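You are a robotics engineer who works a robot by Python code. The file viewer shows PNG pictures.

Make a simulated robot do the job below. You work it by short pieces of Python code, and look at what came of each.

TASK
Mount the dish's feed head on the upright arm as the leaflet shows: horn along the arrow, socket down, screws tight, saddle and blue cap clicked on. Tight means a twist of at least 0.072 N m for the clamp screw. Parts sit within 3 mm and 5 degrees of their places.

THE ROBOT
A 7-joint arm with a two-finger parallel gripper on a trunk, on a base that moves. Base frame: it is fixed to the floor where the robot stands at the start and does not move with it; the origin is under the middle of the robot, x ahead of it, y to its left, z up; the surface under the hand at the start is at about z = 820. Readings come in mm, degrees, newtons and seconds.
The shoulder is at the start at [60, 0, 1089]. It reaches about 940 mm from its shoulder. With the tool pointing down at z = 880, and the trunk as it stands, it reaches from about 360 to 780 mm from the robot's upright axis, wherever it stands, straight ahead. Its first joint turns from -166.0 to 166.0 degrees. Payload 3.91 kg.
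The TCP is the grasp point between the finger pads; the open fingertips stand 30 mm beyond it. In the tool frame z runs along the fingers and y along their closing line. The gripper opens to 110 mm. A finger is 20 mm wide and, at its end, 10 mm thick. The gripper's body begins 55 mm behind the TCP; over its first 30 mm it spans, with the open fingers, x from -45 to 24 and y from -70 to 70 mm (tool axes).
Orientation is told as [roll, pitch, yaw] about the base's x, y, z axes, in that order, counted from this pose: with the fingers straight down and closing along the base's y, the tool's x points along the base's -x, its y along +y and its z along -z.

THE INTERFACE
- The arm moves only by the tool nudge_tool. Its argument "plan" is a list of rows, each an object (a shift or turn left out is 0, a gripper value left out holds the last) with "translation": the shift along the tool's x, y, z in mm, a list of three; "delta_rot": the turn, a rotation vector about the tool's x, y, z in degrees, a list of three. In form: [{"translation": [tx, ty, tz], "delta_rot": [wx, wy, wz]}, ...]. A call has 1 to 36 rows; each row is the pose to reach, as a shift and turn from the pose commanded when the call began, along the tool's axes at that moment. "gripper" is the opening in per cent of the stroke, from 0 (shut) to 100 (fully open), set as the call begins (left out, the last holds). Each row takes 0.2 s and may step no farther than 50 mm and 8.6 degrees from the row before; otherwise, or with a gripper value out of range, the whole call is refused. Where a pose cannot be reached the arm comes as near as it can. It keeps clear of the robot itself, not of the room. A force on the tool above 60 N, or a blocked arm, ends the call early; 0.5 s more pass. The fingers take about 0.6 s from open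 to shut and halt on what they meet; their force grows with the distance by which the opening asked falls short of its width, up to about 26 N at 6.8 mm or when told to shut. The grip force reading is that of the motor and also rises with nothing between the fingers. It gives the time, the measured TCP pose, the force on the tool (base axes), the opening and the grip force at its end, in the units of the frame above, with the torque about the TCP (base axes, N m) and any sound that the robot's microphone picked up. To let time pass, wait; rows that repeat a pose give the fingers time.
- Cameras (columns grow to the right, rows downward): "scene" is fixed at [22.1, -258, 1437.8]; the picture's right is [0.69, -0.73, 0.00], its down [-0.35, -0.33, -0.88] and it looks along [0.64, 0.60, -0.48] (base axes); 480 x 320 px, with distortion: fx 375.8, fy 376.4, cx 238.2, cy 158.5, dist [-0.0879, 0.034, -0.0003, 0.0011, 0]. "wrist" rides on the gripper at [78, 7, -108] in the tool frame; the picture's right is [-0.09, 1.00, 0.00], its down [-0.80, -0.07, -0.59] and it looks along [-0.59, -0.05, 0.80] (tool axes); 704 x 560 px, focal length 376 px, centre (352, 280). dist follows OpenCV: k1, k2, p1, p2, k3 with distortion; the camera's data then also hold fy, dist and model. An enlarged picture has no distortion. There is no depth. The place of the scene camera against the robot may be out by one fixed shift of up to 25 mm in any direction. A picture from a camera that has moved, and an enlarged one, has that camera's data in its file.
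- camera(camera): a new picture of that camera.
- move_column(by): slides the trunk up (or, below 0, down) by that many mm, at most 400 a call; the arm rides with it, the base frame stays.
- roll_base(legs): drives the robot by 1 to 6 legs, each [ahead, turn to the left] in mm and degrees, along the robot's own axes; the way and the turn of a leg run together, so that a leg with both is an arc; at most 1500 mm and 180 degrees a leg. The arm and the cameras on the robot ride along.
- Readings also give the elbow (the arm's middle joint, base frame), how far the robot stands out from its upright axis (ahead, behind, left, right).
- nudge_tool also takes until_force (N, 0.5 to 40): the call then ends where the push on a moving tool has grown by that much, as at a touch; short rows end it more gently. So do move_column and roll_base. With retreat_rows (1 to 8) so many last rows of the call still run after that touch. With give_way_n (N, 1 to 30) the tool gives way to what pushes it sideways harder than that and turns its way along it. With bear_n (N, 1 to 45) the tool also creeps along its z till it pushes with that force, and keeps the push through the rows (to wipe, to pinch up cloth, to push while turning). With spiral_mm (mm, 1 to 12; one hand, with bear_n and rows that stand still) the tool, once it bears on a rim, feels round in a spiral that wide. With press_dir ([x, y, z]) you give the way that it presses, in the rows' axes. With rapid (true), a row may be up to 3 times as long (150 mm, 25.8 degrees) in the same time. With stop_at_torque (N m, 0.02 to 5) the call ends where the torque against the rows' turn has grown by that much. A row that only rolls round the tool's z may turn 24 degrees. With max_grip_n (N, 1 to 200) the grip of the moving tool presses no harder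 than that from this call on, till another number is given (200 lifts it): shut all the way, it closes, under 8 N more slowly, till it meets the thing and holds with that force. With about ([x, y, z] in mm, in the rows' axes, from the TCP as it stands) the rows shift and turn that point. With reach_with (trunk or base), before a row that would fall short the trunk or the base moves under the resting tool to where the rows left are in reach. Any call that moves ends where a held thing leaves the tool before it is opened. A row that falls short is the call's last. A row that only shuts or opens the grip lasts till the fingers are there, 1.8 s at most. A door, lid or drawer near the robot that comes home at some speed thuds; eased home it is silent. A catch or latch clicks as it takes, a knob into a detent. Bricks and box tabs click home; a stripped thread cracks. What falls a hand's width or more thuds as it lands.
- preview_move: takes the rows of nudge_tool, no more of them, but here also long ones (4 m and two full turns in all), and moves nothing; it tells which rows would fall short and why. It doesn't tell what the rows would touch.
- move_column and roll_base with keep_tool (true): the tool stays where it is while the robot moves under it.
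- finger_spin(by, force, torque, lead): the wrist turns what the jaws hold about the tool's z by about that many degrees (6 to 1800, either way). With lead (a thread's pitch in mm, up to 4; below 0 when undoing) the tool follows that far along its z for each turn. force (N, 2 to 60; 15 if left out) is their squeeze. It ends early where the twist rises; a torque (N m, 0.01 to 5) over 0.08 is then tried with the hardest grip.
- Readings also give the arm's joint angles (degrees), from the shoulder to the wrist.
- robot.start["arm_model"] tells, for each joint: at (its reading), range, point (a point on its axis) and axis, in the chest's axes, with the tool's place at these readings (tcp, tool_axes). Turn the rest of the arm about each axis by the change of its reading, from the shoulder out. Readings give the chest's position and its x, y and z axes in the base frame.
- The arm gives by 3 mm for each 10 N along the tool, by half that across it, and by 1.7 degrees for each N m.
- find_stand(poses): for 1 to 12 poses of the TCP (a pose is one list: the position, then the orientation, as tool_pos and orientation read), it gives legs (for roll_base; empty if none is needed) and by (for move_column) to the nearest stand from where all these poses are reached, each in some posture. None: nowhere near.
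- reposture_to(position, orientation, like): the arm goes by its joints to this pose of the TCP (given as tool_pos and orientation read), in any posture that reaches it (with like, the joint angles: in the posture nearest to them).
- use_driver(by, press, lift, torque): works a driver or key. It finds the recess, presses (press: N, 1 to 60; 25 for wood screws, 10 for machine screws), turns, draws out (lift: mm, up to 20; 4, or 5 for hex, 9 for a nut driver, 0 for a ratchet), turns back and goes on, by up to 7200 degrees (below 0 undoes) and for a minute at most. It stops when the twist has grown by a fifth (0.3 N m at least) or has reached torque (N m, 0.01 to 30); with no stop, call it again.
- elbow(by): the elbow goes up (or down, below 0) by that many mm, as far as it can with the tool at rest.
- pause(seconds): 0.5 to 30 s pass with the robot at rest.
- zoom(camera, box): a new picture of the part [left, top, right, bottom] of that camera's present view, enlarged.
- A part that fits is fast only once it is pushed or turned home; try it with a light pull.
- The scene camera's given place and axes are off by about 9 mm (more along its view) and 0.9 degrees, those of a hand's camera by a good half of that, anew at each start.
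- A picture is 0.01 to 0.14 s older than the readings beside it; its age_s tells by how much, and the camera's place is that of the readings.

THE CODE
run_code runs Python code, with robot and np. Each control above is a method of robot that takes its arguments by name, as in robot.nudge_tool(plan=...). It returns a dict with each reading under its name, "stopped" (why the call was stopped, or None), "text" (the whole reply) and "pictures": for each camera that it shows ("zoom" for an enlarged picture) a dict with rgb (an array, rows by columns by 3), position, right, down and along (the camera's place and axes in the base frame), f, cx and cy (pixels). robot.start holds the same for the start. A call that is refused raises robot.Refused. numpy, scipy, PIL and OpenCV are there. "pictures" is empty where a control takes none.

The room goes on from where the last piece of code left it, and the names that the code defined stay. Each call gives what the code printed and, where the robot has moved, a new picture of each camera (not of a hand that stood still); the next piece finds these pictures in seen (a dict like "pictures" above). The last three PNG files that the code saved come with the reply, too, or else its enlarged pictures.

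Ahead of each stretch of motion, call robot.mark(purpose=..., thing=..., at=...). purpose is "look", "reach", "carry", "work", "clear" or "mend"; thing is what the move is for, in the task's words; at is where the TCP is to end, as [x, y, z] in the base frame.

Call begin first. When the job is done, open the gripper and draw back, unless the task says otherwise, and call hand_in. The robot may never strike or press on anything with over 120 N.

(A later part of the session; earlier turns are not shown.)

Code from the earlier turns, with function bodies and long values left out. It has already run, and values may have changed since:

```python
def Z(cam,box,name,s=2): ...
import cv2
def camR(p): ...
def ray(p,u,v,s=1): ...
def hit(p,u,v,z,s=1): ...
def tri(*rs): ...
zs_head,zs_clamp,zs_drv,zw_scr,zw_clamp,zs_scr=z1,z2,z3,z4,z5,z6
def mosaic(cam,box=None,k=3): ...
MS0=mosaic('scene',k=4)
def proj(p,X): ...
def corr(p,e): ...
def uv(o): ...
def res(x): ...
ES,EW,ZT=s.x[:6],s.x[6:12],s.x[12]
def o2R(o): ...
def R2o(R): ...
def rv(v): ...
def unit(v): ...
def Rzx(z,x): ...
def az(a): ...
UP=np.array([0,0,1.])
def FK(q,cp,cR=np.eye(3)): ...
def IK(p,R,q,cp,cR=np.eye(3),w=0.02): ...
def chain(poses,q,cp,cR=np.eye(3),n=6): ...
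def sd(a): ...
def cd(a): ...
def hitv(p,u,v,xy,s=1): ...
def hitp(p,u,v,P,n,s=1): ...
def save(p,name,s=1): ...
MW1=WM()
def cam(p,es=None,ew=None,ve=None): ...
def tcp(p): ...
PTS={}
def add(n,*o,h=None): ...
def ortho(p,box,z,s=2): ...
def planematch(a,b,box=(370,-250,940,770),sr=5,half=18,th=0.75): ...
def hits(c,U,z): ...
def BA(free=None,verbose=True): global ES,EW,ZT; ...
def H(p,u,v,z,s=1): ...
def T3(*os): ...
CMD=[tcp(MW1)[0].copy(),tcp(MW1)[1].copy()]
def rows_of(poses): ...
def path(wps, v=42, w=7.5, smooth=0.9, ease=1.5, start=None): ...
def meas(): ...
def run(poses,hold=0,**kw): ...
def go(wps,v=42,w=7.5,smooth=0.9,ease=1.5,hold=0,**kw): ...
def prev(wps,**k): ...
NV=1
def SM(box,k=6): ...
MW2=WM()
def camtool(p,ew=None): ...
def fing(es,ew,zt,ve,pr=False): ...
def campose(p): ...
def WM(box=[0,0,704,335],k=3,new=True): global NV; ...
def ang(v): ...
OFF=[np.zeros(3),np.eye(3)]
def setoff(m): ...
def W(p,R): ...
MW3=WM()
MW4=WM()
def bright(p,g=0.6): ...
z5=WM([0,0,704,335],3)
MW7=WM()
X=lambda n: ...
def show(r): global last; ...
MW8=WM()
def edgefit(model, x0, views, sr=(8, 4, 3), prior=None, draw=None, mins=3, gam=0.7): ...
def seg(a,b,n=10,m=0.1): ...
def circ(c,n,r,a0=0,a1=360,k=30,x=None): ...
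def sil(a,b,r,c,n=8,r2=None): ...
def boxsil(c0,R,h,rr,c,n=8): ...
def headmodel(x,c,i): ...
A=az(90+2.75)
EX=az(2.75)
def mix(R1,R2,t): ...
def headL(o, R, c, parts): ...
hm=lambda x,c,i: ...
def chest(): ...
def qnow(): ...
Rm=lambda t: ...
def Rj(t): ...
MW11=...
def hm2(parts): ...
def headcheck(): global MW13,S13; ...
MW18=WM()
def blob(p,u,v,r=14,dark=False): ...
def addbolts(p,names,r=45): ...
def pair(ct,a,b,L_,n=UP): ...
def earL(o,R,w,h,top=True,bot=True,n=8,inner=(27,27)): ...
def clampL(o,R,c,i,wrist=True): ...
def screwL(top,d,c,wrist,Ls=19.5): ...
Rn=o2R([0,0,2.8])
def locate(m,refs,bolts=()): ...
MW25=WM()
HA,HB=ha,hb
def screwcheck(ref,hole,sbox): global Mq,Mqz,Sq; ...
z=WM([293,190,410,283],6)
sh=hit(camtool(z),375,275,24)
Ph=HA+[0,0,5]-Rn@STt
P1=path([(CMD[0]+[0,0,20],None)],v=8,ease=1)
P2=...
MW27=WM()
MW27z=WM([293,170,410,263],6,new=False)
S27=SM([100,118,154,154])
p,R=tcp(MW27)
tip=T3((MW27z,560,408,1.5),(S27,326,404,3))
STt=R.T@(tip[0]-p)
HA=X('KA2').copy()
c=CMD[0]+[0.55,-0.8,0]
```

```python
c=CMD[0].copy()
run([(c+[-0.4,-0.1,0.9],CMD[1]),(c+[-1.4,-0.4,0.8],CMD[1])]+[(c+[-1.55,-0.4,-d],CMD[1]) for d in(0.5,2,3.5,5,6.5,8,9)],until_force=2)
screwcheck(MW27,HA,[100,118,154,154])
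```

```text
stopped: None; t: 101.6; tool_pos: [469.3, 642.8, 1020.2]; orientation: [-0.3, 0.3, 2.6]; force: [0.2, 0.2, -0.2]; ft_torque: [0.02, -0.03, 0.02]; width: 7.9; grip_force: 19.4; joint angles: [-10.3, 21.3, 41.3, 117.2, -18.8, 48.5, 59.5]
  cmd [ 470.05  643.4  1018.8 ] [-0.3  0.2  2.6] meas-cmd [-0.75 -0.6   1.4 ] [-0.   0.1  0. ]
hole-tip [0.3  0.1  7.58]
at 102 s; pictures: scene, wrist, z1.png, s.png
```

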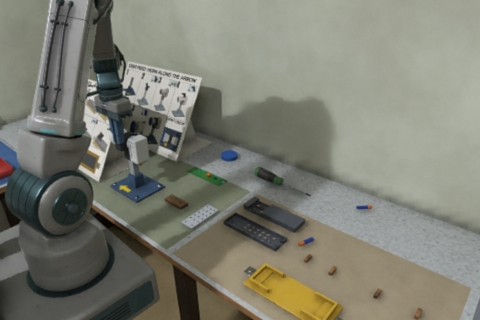

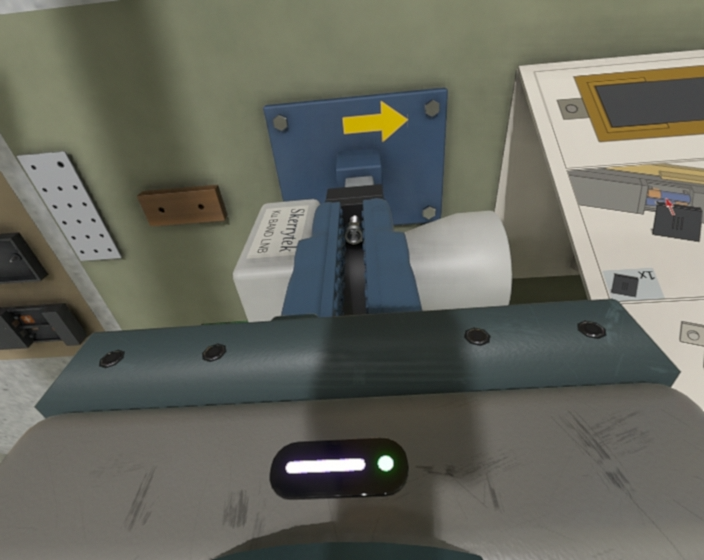

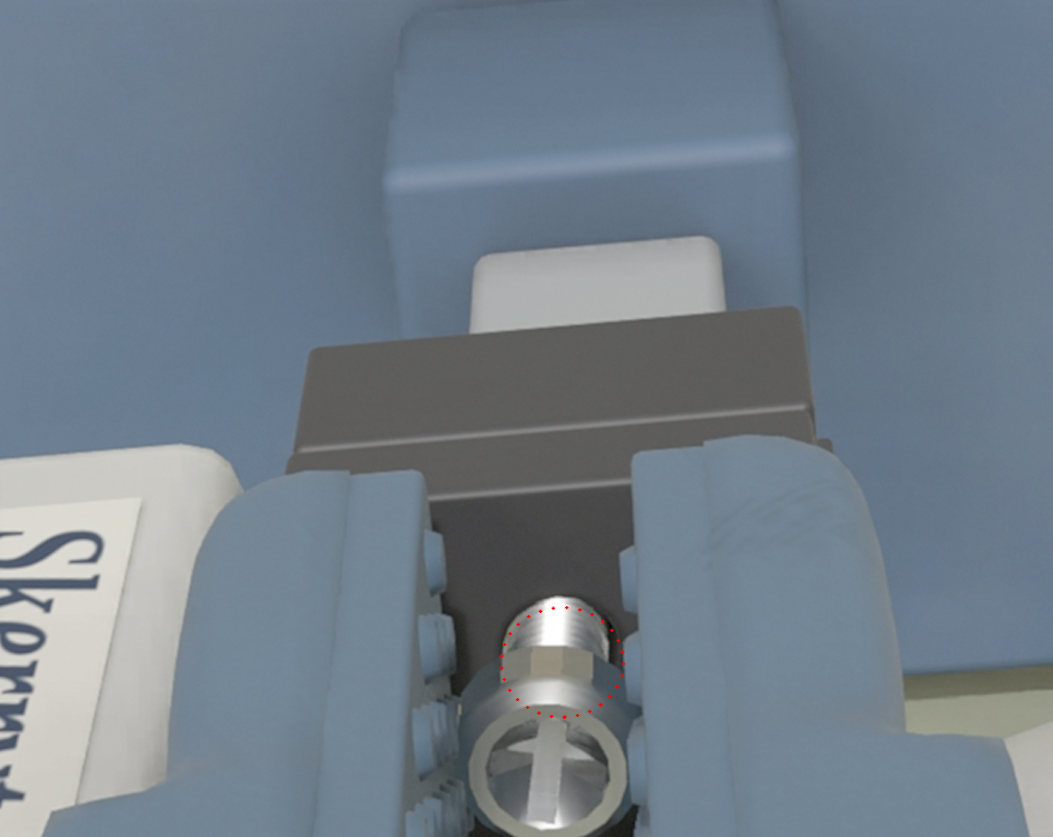

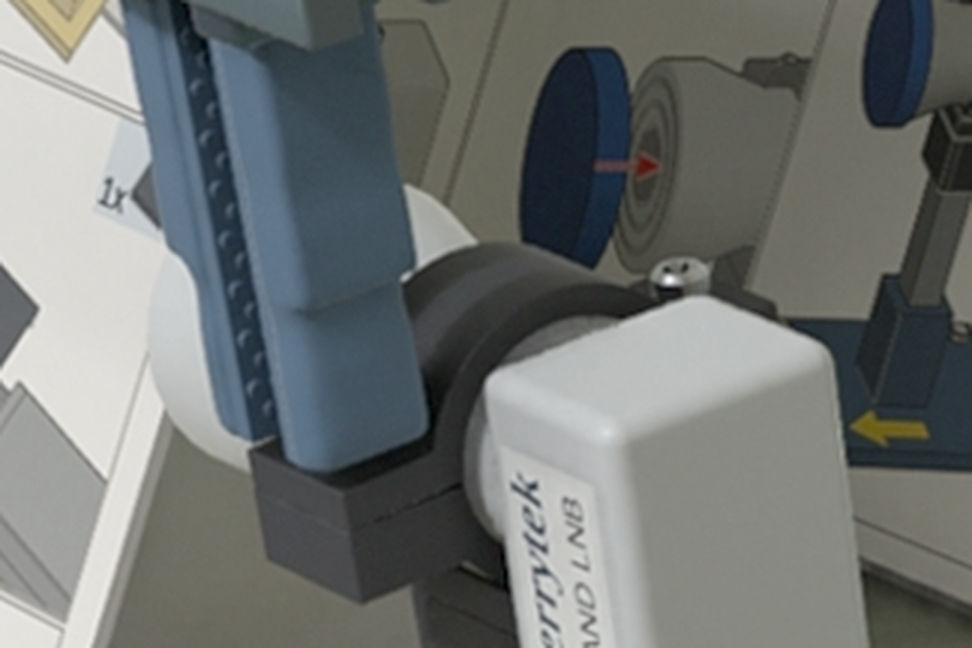

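```python
tipD=X('tip');root=T3((MW4,1428,343,.9),(zs_drv,409,271,2));print(tipD,PTS['tip']['r'],root)
d0=unit(root[0]-tipD)
def shaftm(x,c,i):
    a=tipD+[x[0],0,x[1]];b=root[0]+[x[2],0,x[3]];u=unit(b-a)
    return sil(a+u*18,a+u*(60 if i>1 else 100),x[4],c,14)
x=edgefit(shaftm,[0,0,0,0,2.5],[zs_drv,MW4,MW2,MW3,z5],sr=(5,3,2))
Dt=tipD+[x[0],0,x[1]];Dd=unit(root[0]+[x[2],0,x[3]]-Dt);print(Dt-[0,0,ZT],Dd,ang(Dd),np.degrees(np.arcsin(Dd[2])))
def alongview(p,o,d,l0,l1,hw=22,s=8):
    c=cam(p);w=unit(np.cross(d,c['position']-o));l,t=np.meshgrid(np.arange(l0,l1,1/s),np.arange(-hw,hw,1/s))
    U=proj(c,o+l.reshape(-1,1)*d+t.reshape(-1,1)*w).astype(np.float32).reshape(*l.shape,2);im=cv2.remap(bright(p,.7),U[...,0],U[...,1],cv2.INTER_CUBIC)
    for k in range(int(np.ceil(l0/10))*10,int(l1),10): cv2.line(im,(int((k-l0)*s),0),(int((k-l0)*s),2*hw*s),(255,255,0),1);cv2.putText(im,str(k),(int((k-l0)*s)+2,14),0,.5,(255,0,0),1)
    for k in(-15,0,15): cv2.line(im,(0,int((k+hw)*s)),(im.shape[1],int((k+hw)*s)),(255,0,0),1)
    return im
save(np.concatenate([alongview(p,Dt,Dd,90,230) for p in(zs_drv,MW4,MW1,MW11)]),'z1.png')
```

```text
[817.89 215.23 825.54] [1.0, 1.3, 0.1, 1.4] (array([813.99, 317.97, 830.12]), [0.89, 0.89])
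fit [-0.15  0.05 -0.24  0.68  3.01] median px 0.27 n [23, 26, 24, 23, 27]
[817.74 215.23   6.1 ] [-0.04  1.    0.05] 92.22120368600089 2.904097739575466
at 102 s; pictures: z1.png
```

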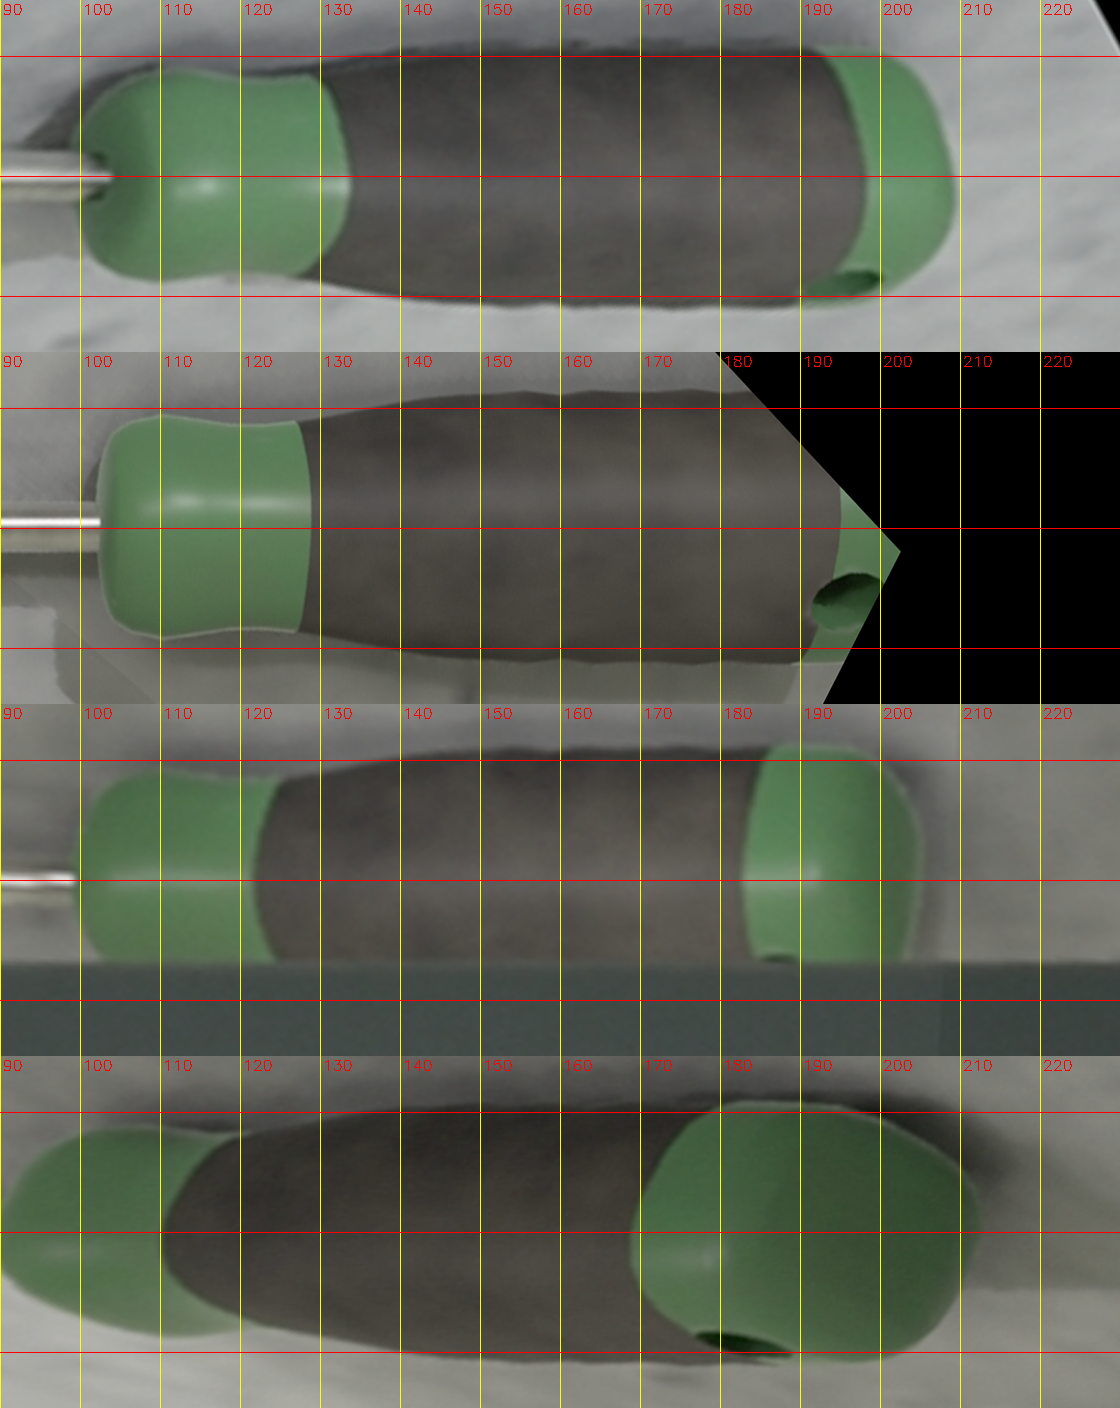

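```python
Dt0,Dd0=Dt.copy(),Dd.copy()
Rd=Rzx(az(ang(Dd)+180)*cd(24)-UP*sd(24),UP);Pd=Dt+181*Dd-17*Rd[:,2];print(Pd,R2o(Rd))
robot.mark(purpose='clear',thing='second clamp screw',at=[470,620,1065])
c0=CMD[0]+[0,0,-1]
run([(c0,CMD[1])]*3,gripper=22,max_grip_n=200)
zA=WM([293,170,410,263],6);save(bright(zA,.6),'z2.png',1)
go([(c0+[-1,0,30],None),(c0+[8,-25,50],None)],v=25,ease=1,smooth=.5)
OFF[0]=np.array([0,0,-1.]);OFF[1]=np.eye(3)
wp=[([700,430,1010],mix(CMD[1],Rd,.6)),W(Pd+[-5,-8,85],Rd),W(Pd+[0,0,42],Rd)]
chain([(i,*w) for i,w in enumerate(wp+[(Pd,Rd)])],qnow(),*chest())
P=path(wp,ease=2.5);t=robot.preview_move(plan=rows_of(P+[(Pd,Rd)]))['text'];print(len(P),t)
if t.startswith('every'):
    robot.mark(purpose='reach',thing='screwdriver',at=[float(v) for v in Pd])
    run(P,hold=1,gripper=52)
    MW28=WM();save(bright(MW28,.8),'mw.png',.6);S28=SM([100,118,154,154]);save(bright(S28,.7),'s.png',3)
```

```text
[810.13 411.38 841.67] [ 0.   66.   92.22]
stopped: None; t: 102.5; tool_pos: [470.7, 643.4, 1019.8]; orientation: [-0.3, 0.3, 2.6]; force: [0.6, -0.6, -0.5]; mean force: [-0.11, -0.19, 0.31]; ft_torque: [-0.01, -0.01, 0.03]; width: 24.2; grip_force: 0.0; joint angles: [-10.4, 21.5, 41.2, 117.3, -18.9, 48.3, 59.6]
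  cmd [ 470.05  643.4  1017.8 ] [-0.3  0.2  2.6] meas-cmd [0.65 0.   2.  ] [-0.   0.1  0. ]
stopped: None; t: 103.8; tool_pos: [479.8, 618.9, 1070.1]; orientation: [-0.4, 0.3, 2.7]; force: [-0.2, 0.2, -0.4]; ft_torque: [0.0, 0.02, 0.0]; width: 24.2; grip_force: 0.0; joint angles: [-4.0, 14.7, 43.2, 115.6, -12.3, 54.6, 50.5]
  cmd [ 478.05  618.4  1067.8 ] [-0.3  0.2  2.6] meas-cmd [1.75 0.5  2.3 ] [-0.1  0.1  0.1]
0 [ -3.  50.  30.  78. -49.  96.  -9.] err 0.0 0.0 elbow [ 479.  381. 1311.]
1 [-13.  71.  19.  57. -75.  98. -46.] err 0.0 0.0 elbow [ 529.  440. 1181.]
2 [-15.  77.  18.  51. -75.  98. -46.] err 0.0 0.0 elbow [ 534.  450. 1140.]
3 [-15.  82.  18.  46. -76.  96. -45.] err 0.0 0.0 elbow [ 536.  455. 1104.]
18 every row is in reach
stopped: None; t: 107.8; tool_pos: [811.6, 412.3, 882.9]; orientation: [0.6, 65.7, 93.0]; force: [0.3, 0.5, -0.7]; ft_torque: [-0.01, 0.02, 0.01]; width: 57.2; grip_force: 0.0; joint angles: [-14.4, 77.2, 18.8, 50.2, -75.9, 97.7, -46.7]
  cmd [810.13 411.38 884.67] [-0.   66.   92.22] meas-cmd [ 1.47  0.92 -1.77] [0.29 0.26 0.23]
at 108 s; pictures: scene, wrist, z2.png, mw.png, s.png
```

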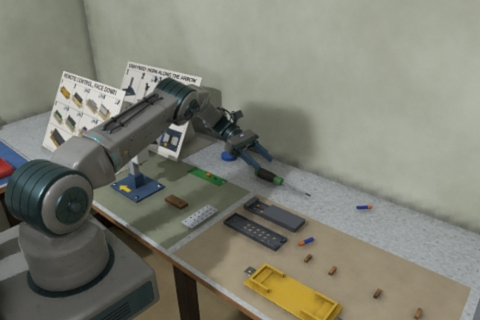

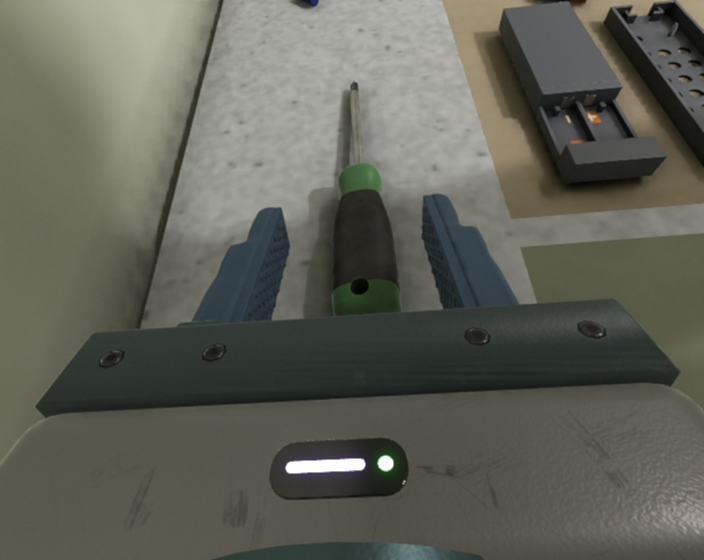

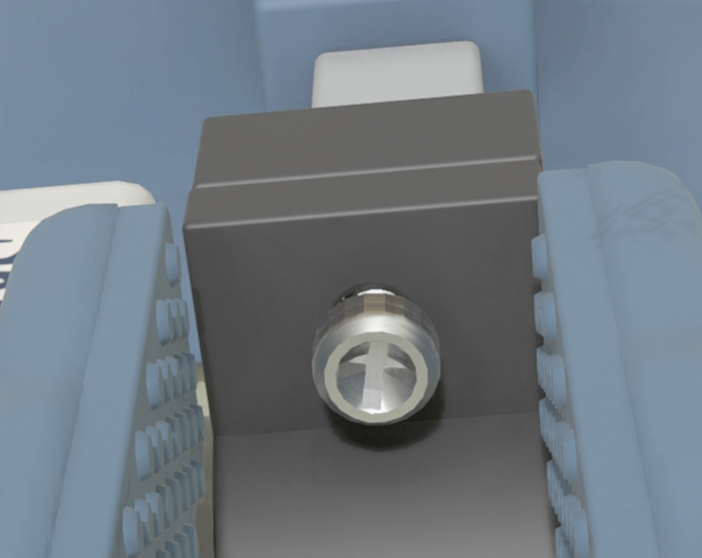

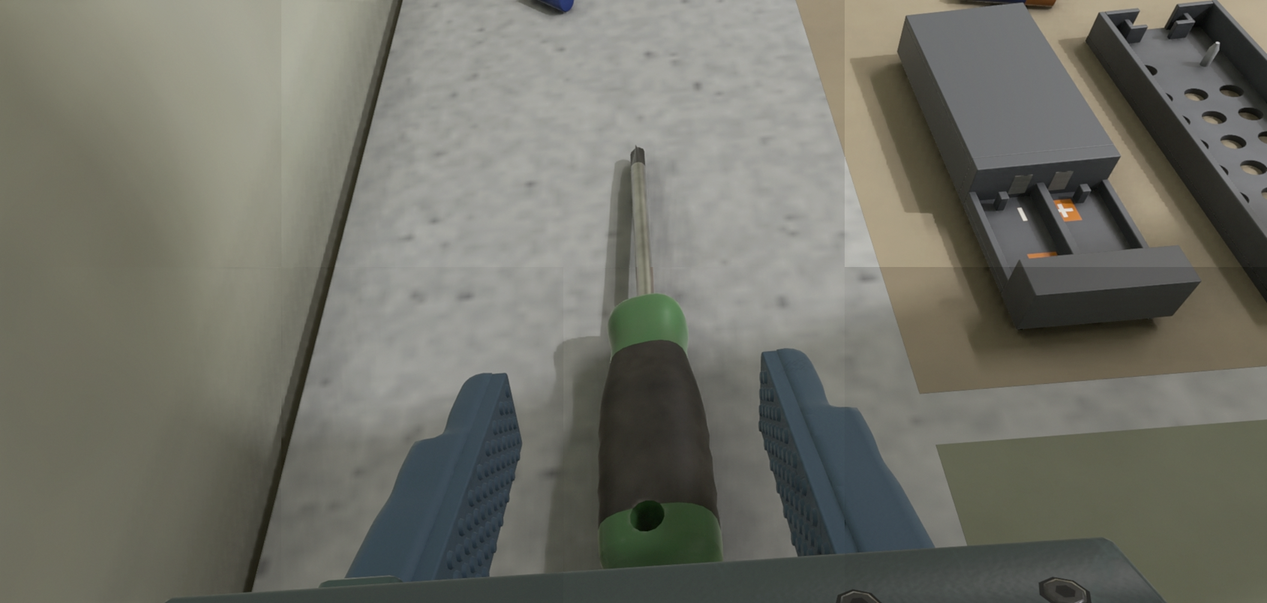

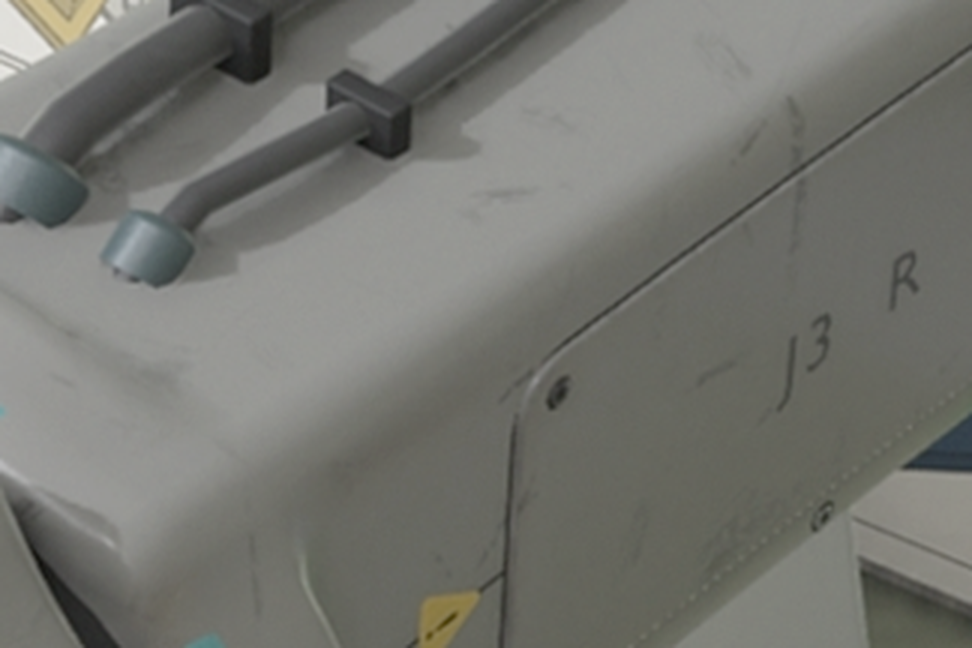

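```python
add('gm',(MW28,936,444,.6));add('tm',(MW28,920,393,.6))
print(planematch(MS0,MW28),planematch(MW4,MW28),planematch(MW11,MW28));BA(free=[NV]);setoff(MW28)
x=edgefit(shaftm,[0,0,0,0,3],[zs_drv,MW4,MW2,MW3,z5,MW28],sr=(5,3,2))
Dt=tipD+[x[0],0,x[1]];Dd=unit(root[0]+[x[2],0,x[3]]-Dt);print(Dt-[0,0,ZT],ang(Dd),np.degrees(np.arcsin(Dd[2])))
a,b=H(MW28,599,520,ZT+15.7,.6),H(MW28,719,512,ZT+15.7,.6);print((a+b)/2,np.linalg.norm(a-b),Dt+Dd*(((a+b)/2-Dt)@Dd))
Pd=Dt+181*Dd-17*Rd[:,2]+[0,0,0.7]
p,R=W(Pd,Rd)
go([(p+[0,0,20],R),(p,R)],v=5,smooth=.5,until_force=2.5)
MW29=WM();print(planematch(MS0,MW29),planematch(MW28,MW29));BA(free=[NV]);p,R=tcp(MW29);print(p-Pd,R.T@(Dt+181*Dd-p))
S29=SM([190,110,320,205],4);save(bright(S29,.8),'s.png',2)
```

```text
51 36 91
('S', 38) 51 median 0.07; (4, 38) 36 median 0.09; (10, 38) 91 median 0.06; 
ES [ -8.23  -0.02 -14.32   0.41  -0.     0.93] EW [-0.19  6.02 -3.42  0.13 -0.2   0.02] ZT 819.49
{38: array([-0.06, -0.82, -0.39,  0.02,  0.09, -0.12])}
offset [ 2.49  0.85 -0.97] [0.18 0.31 0.18]
fit [ 0.05 -0.31 -0.33  0.9   2.99] median px 0.29 n [24, 26, 26, 23, 27, 28]
[817.95 215.23   5.73] 92.38608257197384 3.2290989554764673
[810.12 396.93 835.19] 33.069027086986495 [810.38 396.92 835.48]
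stopped: None; t: 110.2; tool_pos: [808.2, 409.6, 843.1]; orientation: [-0.3, 66.2, 92.0]; force: [-0.6, -0.5, 0.4]; ft_torque: [-0.02, 0.03, -0.02]; width: 57.2; grip_force: 0.0; joint angles: [-15.2, 81.5, 17.6, 48.0, -75.8, 96.1, -44.6]
  cmd [807.33 410.46 844.  ] [-0.76 66.19 91.35] meas-cmd [ 0.87 -0.86 -0.9 ] [-0.02  0.18  0.23]
49 46
('S', 39) 49 median 0.08; (38, 39) 46 median 0.05; 
ES [ -8.23  -0.02 -14.32   0.41  -0.     0.93] EW [-0.19  6.02 -3.42  0.13 -0.2   0.02] ZT 819.49
{39: array([ 0.51,  0.06, -0.02,  0.07,  0.13,  0.08])}
[-0.88  0.4   0.28] [-0.77 -0.79 17.79]
at 110 s; pictures: scene, wrist, s.png
```

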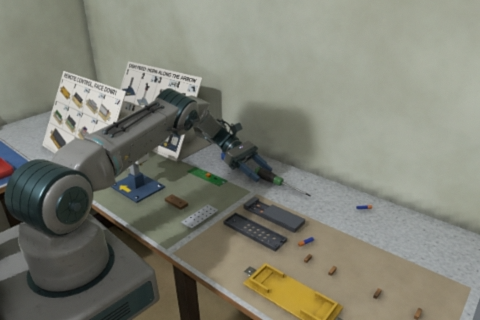

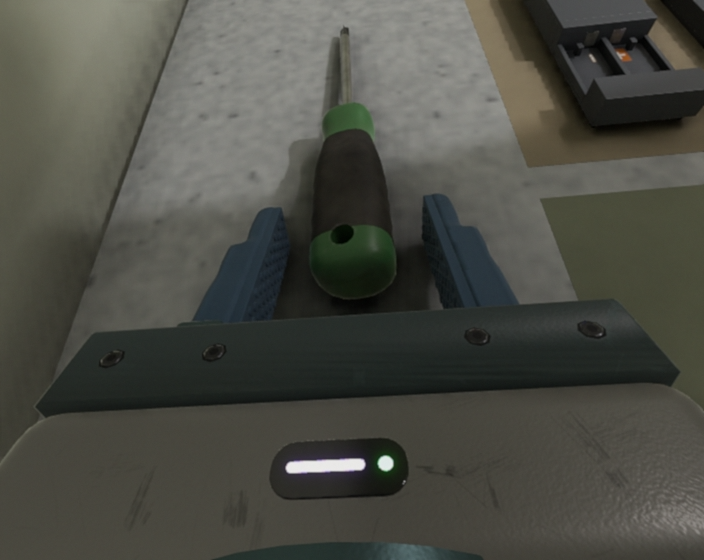

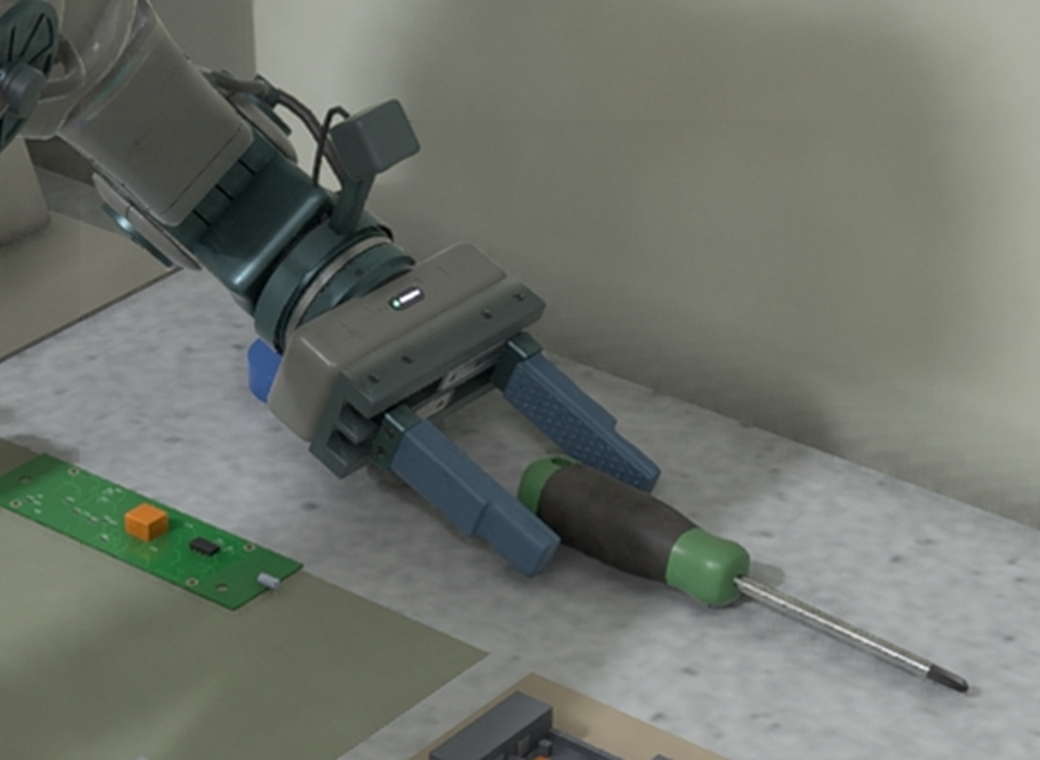

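```python
run([(CMD[0]+[0.6,0,-1.2],CMD[1])],gripper=0,hold=3)
DRVPOSE=(CMD[0].copy(),CMD[1].copy())
MW30=WM();print(planematch(MS0,MW30),planematch(MW29,MW30));BA(free=[NV],verbose=False);p,R=tcp(MW30)
S30=SM([245,155,325,208]);save(bright(MW30,.8),'mw.png',.6)
def drvL(t,d,c,parts):
    L_=[]
    if 's' in parts: L_+=sil(t+d*18,t+d*(75 if 'w' in parts else 98),3,c,14)
    if 'c' in parts: L_+=sil(t+d*109,t+d*113,13.6,c,3)
    if 'h' in parts: L_+=sil(t+d*152,t+d*(190 if 'w' in parts else 165),16.5,c,8)
    if 'g' in parts: L_+=[circ(t+d*127,d,13,-50,50,8,c['position']-t)]
    return L_
def drvfit(m,s,x0,draw='z1.png',sr=(8,4,2)):
    p,R=tcp(m)
    def mod(x,c,i):
        d=-R@unit([np.tan(np.radians(x[3])),np.tan(np.radians(x[4])),1]);return drvL(p+R@x[:3]-181*d,d,c,['swchg','scg'][i])
    x=edgefit(mod,np.array(x0,float),[m,s],sr=sr,draw=draw,prior=[3,1,3,5,2]);tip=x[:3]+181*unit([np.tan(np.radians(x[3])),np.tan(np.radians(x[4])),1]);print('tip in tool',tip,'world',p+R@tip)
    return x,tip
xd,TIPt=drvfit(MW30,S30,np.r_[R.T@(Dt+181*Dd-p),20.8,0])
```

```text
stopped: None; t: 111.1; tool_pos: [808.4, 409.8, 842.8]; orientation: [-0.7, 66.3, 91.8]; force: [-0.9, -0.6, 1.6]; mean force: [-0.52, 0.12, 2.22]; ft_torque: [-0.07, -0.01, -0.04]; width: 32.5; grip_force: 26.2; joint angles: [-15.3, 81.8, 17.5, 47.6, -75.9, 96.2, -44.6]
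  cmd [807.93 410.46 842.8 ] [-0.76 66.19 91.35] meas-cmd [ 0.47 -0.66 -0.  ] [-0.11  0.02  0.4 ]
61 60
fit [-0.86 -0.4  18.11 19.44 -0.27] median px 0.49 n [46, 40]
tip in tool [ 59.39  -1.2  188.79] world [818.59 215.5  821.73]
at 111 s; pictures: scene, wrist, mw.png, z1.png
```

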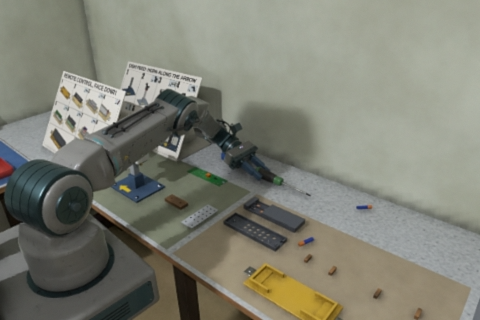

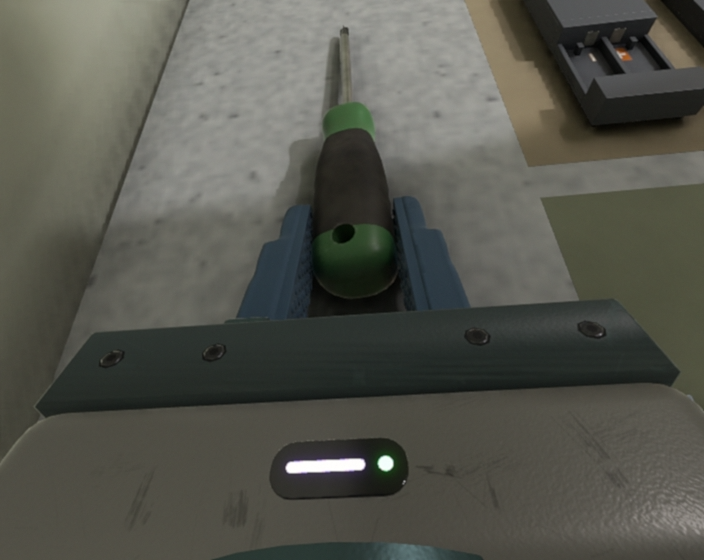

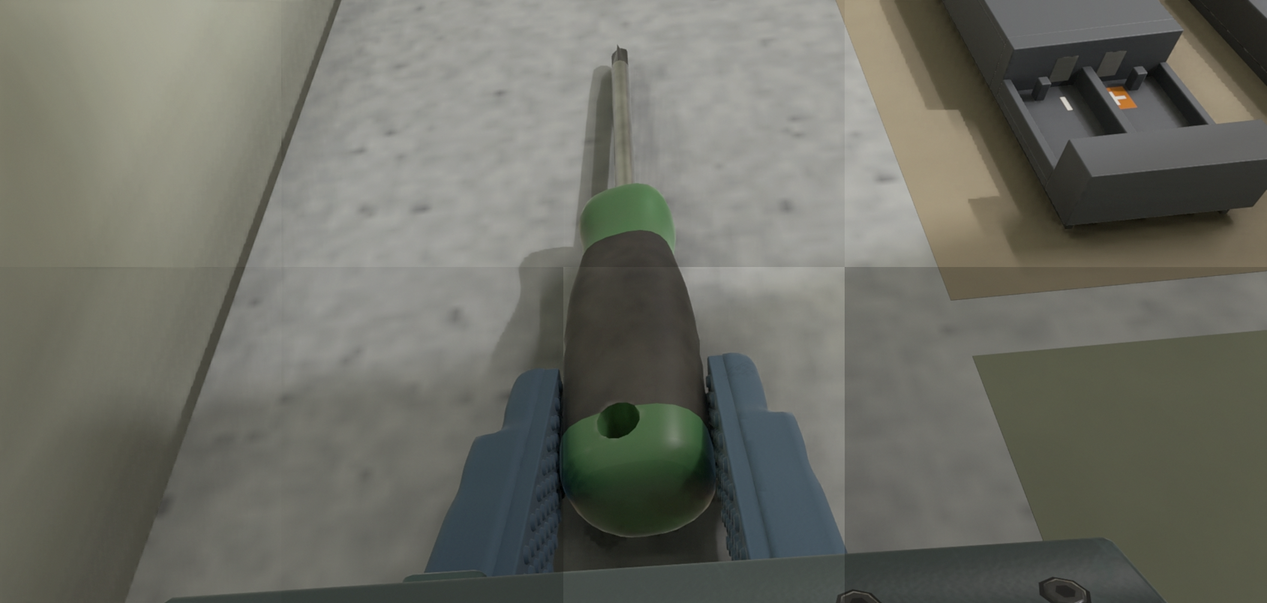

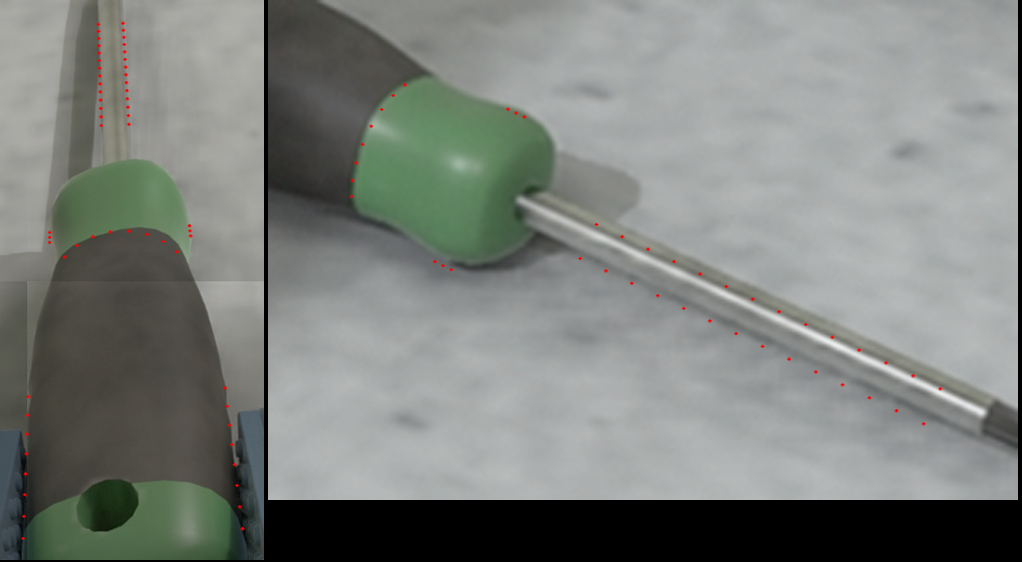

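```python
xd,TIPt=drvfit(MW30,S30,np.r_[R.T@(Dt+181*Dd-p),20.7,0],sr=(2,2),draw=None)
PC=(X(10)+X(11)+X('b3')+X('b4'))/4
EDGE=np.r_[(PC+55*EX-54*A)[:2],ZT];print(EDGE,H(MW18,719,77,ZT+6,.9),PC+55*EX-70*A)
OFF[0]=np.array([-0.5,-1,0.]);OFF[1]=np.eye(3)
Ph=EDGE+10*EX+[0,0,14]-Rn@TIPt
wp=[(CMD[0]+[0,-3,60],mix(CMD[1],Rn,.04)),([740,480,1030],mix(CMD[1],Rn,.5)),W(Ph+[15,-5,45],Rn),W(Ph,Rn)]
P=path(wp,v=28,w=6.5,ease=3);T=np.array([p+R@TIPt for p,R in P]);print(T[::2].round(0).tolist())
t=robot.preview_move(plan=rows_of(P))['text'];print(len(P),t)
if t.startswith('every'):
    robot.mark(purpose='carry',thing='screwdriver',at=[float(v) for v in Ph])
    run(P,hold=1)
    MW31=WM();save(bright(MW31,.8),'mw.png',.6);S31=SM([140,105,220,200]);save(bright(S31,.8),'s.png',2)
```

```text
fit [-0.5  -0.55 18.36 20.47 -0.11] median px 0.25 n [46, 41]
tip in tool [ 62.8   -0.89 187.93] world [818.29 214.91 825.2 ]
[564.3  594.59 819.49] [564.3  578.94 825.49] [565.07 578.61 830.58]
[[815.0, 213.0, 828.0], [807.0, 213.0, 858.0], [775.0, 227.0, 883.0], [733.0, 257.0, 892.0], [695.0, 294.0, 900.0], [663.0, 337.0, 906.0], [635.0, 390.0, 899.0], [613.0, 449.0, 888.0], [599.0, 509.0, 881.0], [590.0, 566.0, 875.0], [580.0, 593.0, 849.0], [575.0, 596.0, 833.0]]
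23 every row is in reach
stopped: None; t: 116.1; tool_pos: [637.6, 601.6, 1022.0]; orientation: [0.2, 0.2, 2.9]; force: [1.0, -0.2, -0.4]; ft_torque: [-0.04, -0.02, 0.02]; width: 32.5; grip_force: 25.9; joint angles: [-0.7, 36.4, 40.2, 94.7, -26.2, 58.8, 45.9]
  cmd [ 637.47  600.03 1021.42] [0.  0.  2.8] meas-cmd [0.13 1.57 0.58] [0.19 0.21 0.1 ]
at 116 s; pictures: scene, wrist, mw.png, s.png
```

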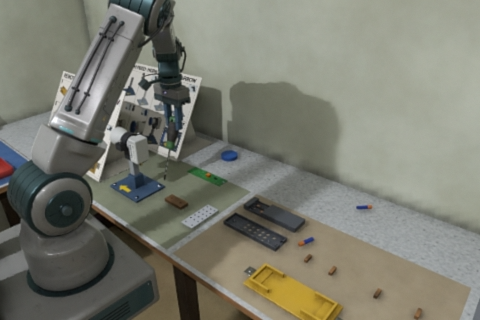

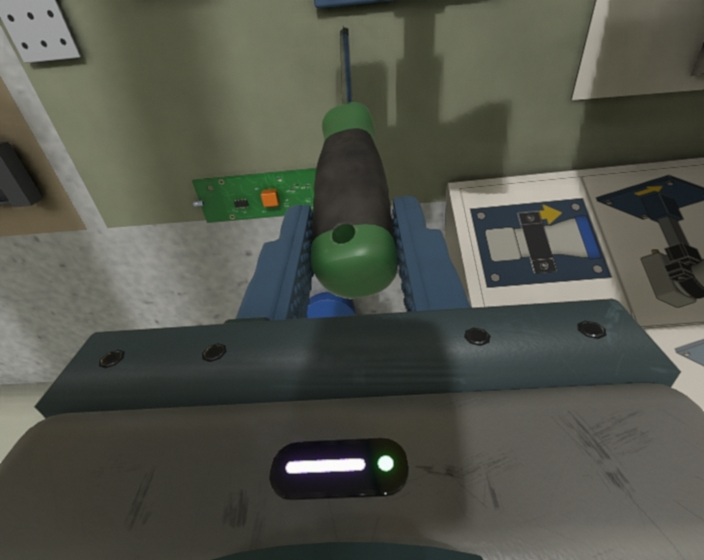

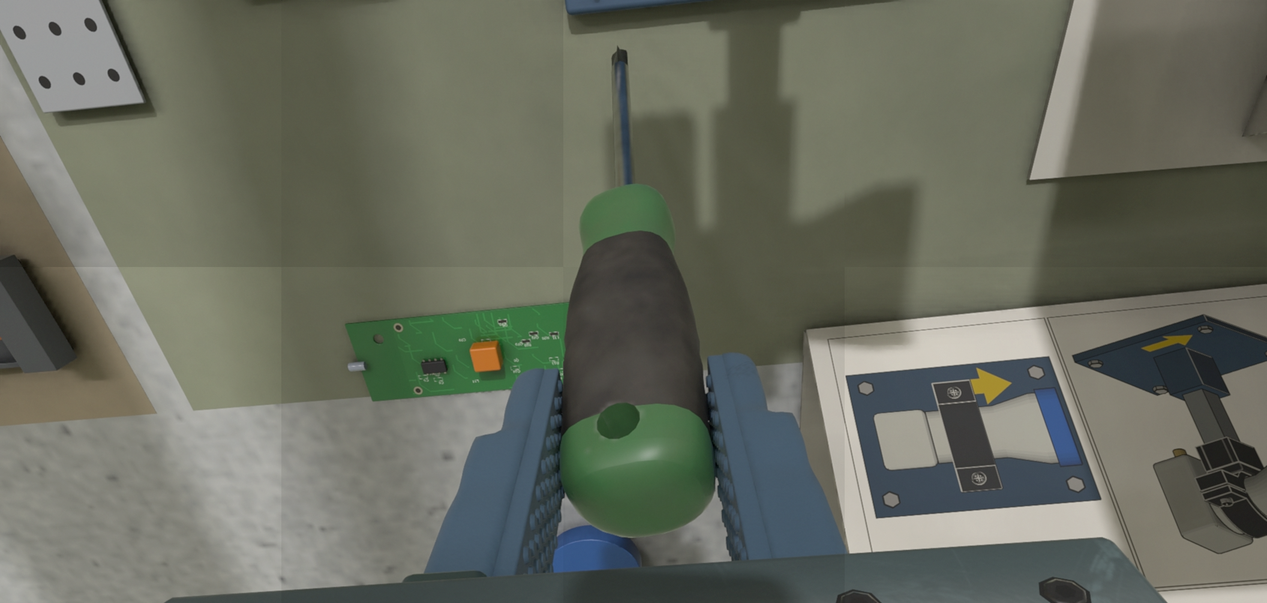

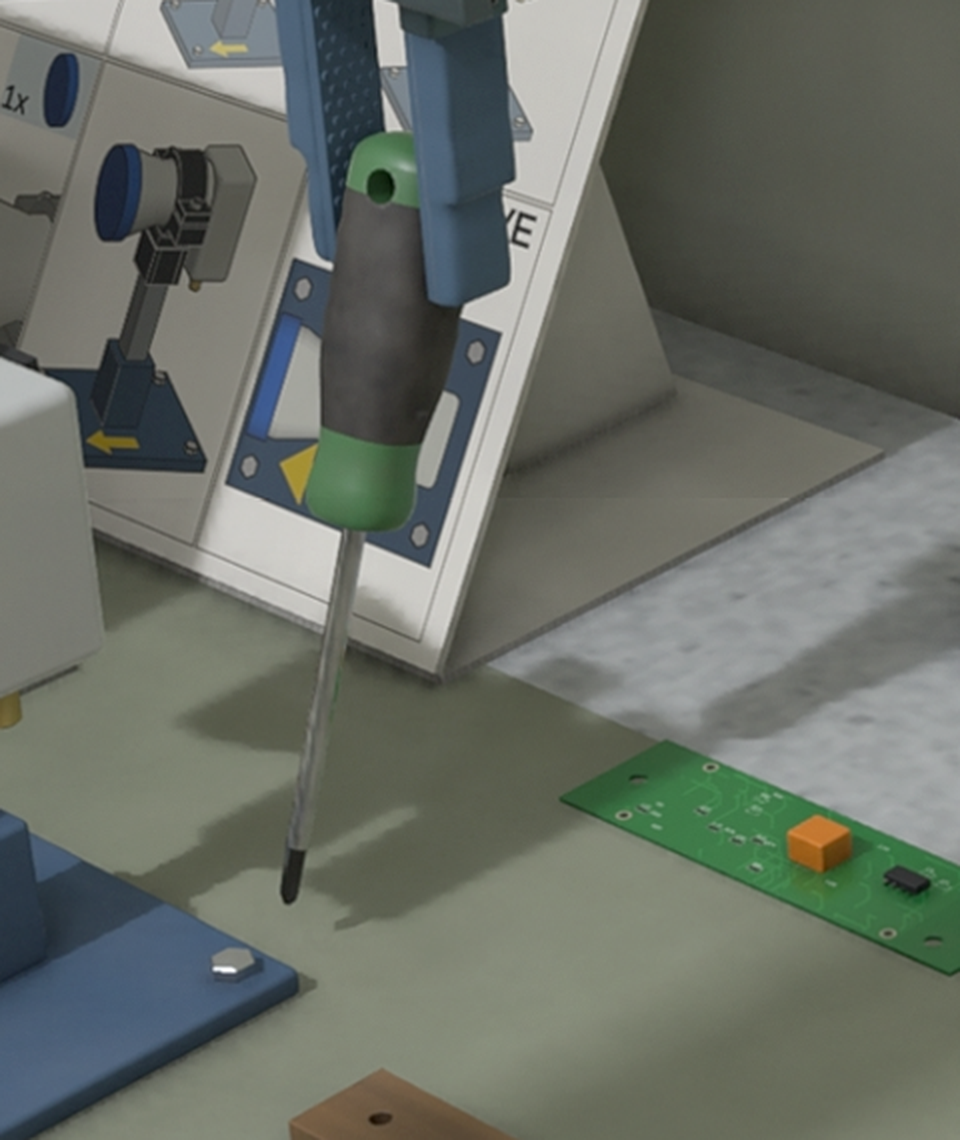

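```python
add('k1',(MW31,113.5,75,.6));add('k2',(MW31,44.5,82,.6));add('pc3',(MW31,398.5,328,.6));add('pc4',(MW31,418,390.5,.6));add('gm',(MW31,193,410,.6));add('lf',(MW31,1029,180,.6))
locate(MW31,[MS0,MW1,MW11,MW25])
xd,TIPt=drvfit(MW31,S31,xd,sr=(2,2),draw=None);p,R=tcp(MW31);print('tip by scene',hitv(cam(S31),288,904,(p+R@TIPt)[:2],2));setoff(MW31)
PIV=np.array([-1.5,-0.6,15.5]);Lp=np.linalg.norm(TIPt-PIV)
def swing(a,h=2.0): return W(EDGE+EX*(3-1.5*a/20)+[0,0,h]-Rn@(PIV+Lp*np.array([sd(a),0,cd(a)])),Rn)
a0=np.degrees(np.arctan2(*(TIPt-PIV)[[0,2]]));print(a0,Lp)
robot.mark(purpose='work',thing='screwdriver, to swivel it in line with the fingers',at=[float(v) for v in swing(0)[0]])
P=path([(swing(a0)[0]+EX*4,swing(a0)[1])],v=6,ease=1)+[swing(a) for a in np.arange(a0,9,-1.25)]
run(P,hold=1,max_grip_n=9)
def drvlook(a):
    global Md,Sd,xd,TIPt
    Md=WM();Sd=SM([120,105,200,200]);
    for r_ in(MW31,MW1,MW25): planematch(r_,Md,half=14)
    BA(free=[NV],verbose=False);save(bright(Md,.8),'mw.png',.5);save(bright(Sd,.8),'s.png',2)
drvlook(10)
```

```text
('S', 41) 74 median 0.11; (1, 41) 106 median 0.16; (10, 41) 69 median 0.11; (24, 41) 50 median 0.1; 
ES [ -8.23  -0.02 -14.32   0.41  -0.     0.93] EW [-0.19  6.02 -3.42  0.13 -0.2   0.02] ZT 819.49
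{41: array([ 0.76, -0.01, -0.61, -0.07,  0.05,  0.04])}
[ 639.44  601.46 1021.  ] [0.17 0.24 2.99]
fit [-0.63 -0.36 18.06 20.62 -0.17] median px 0.52 n [45, 40]
tip in tool [ 63.11  -0.85 187.46] world [575.63 597.84 833.8 ]
tip by scene [576.25 597.43 833.52]
offset [ 1.97  1.43 -0.42] [0.16 0.25 0.19]
20.593726013682872 183.70141802572354
stopped: None; t: 119.3; tool_pos: [592.2, 595.0, 1017.9]; orientation: [-0.2, -0.2, 3.0]; force: [0.2, -0.2, -1.4]; ft_torque: [-0.01, 0.01, -0.01]; width: 33.3; grip_force: 8.0; joint angles: [0.0, 30.8, 40.8, 104.4, -24.8, 53.9, 48.4]
  cmd [ 592.89  595.25 1018.68] [-0.17 -0.24  2.61] meas-cmd [-0.69 -0.25 -0.78] [-0.03  0.04  0.39]
at 119 s; pictures: scene, wrist, mw.png, s.png
```

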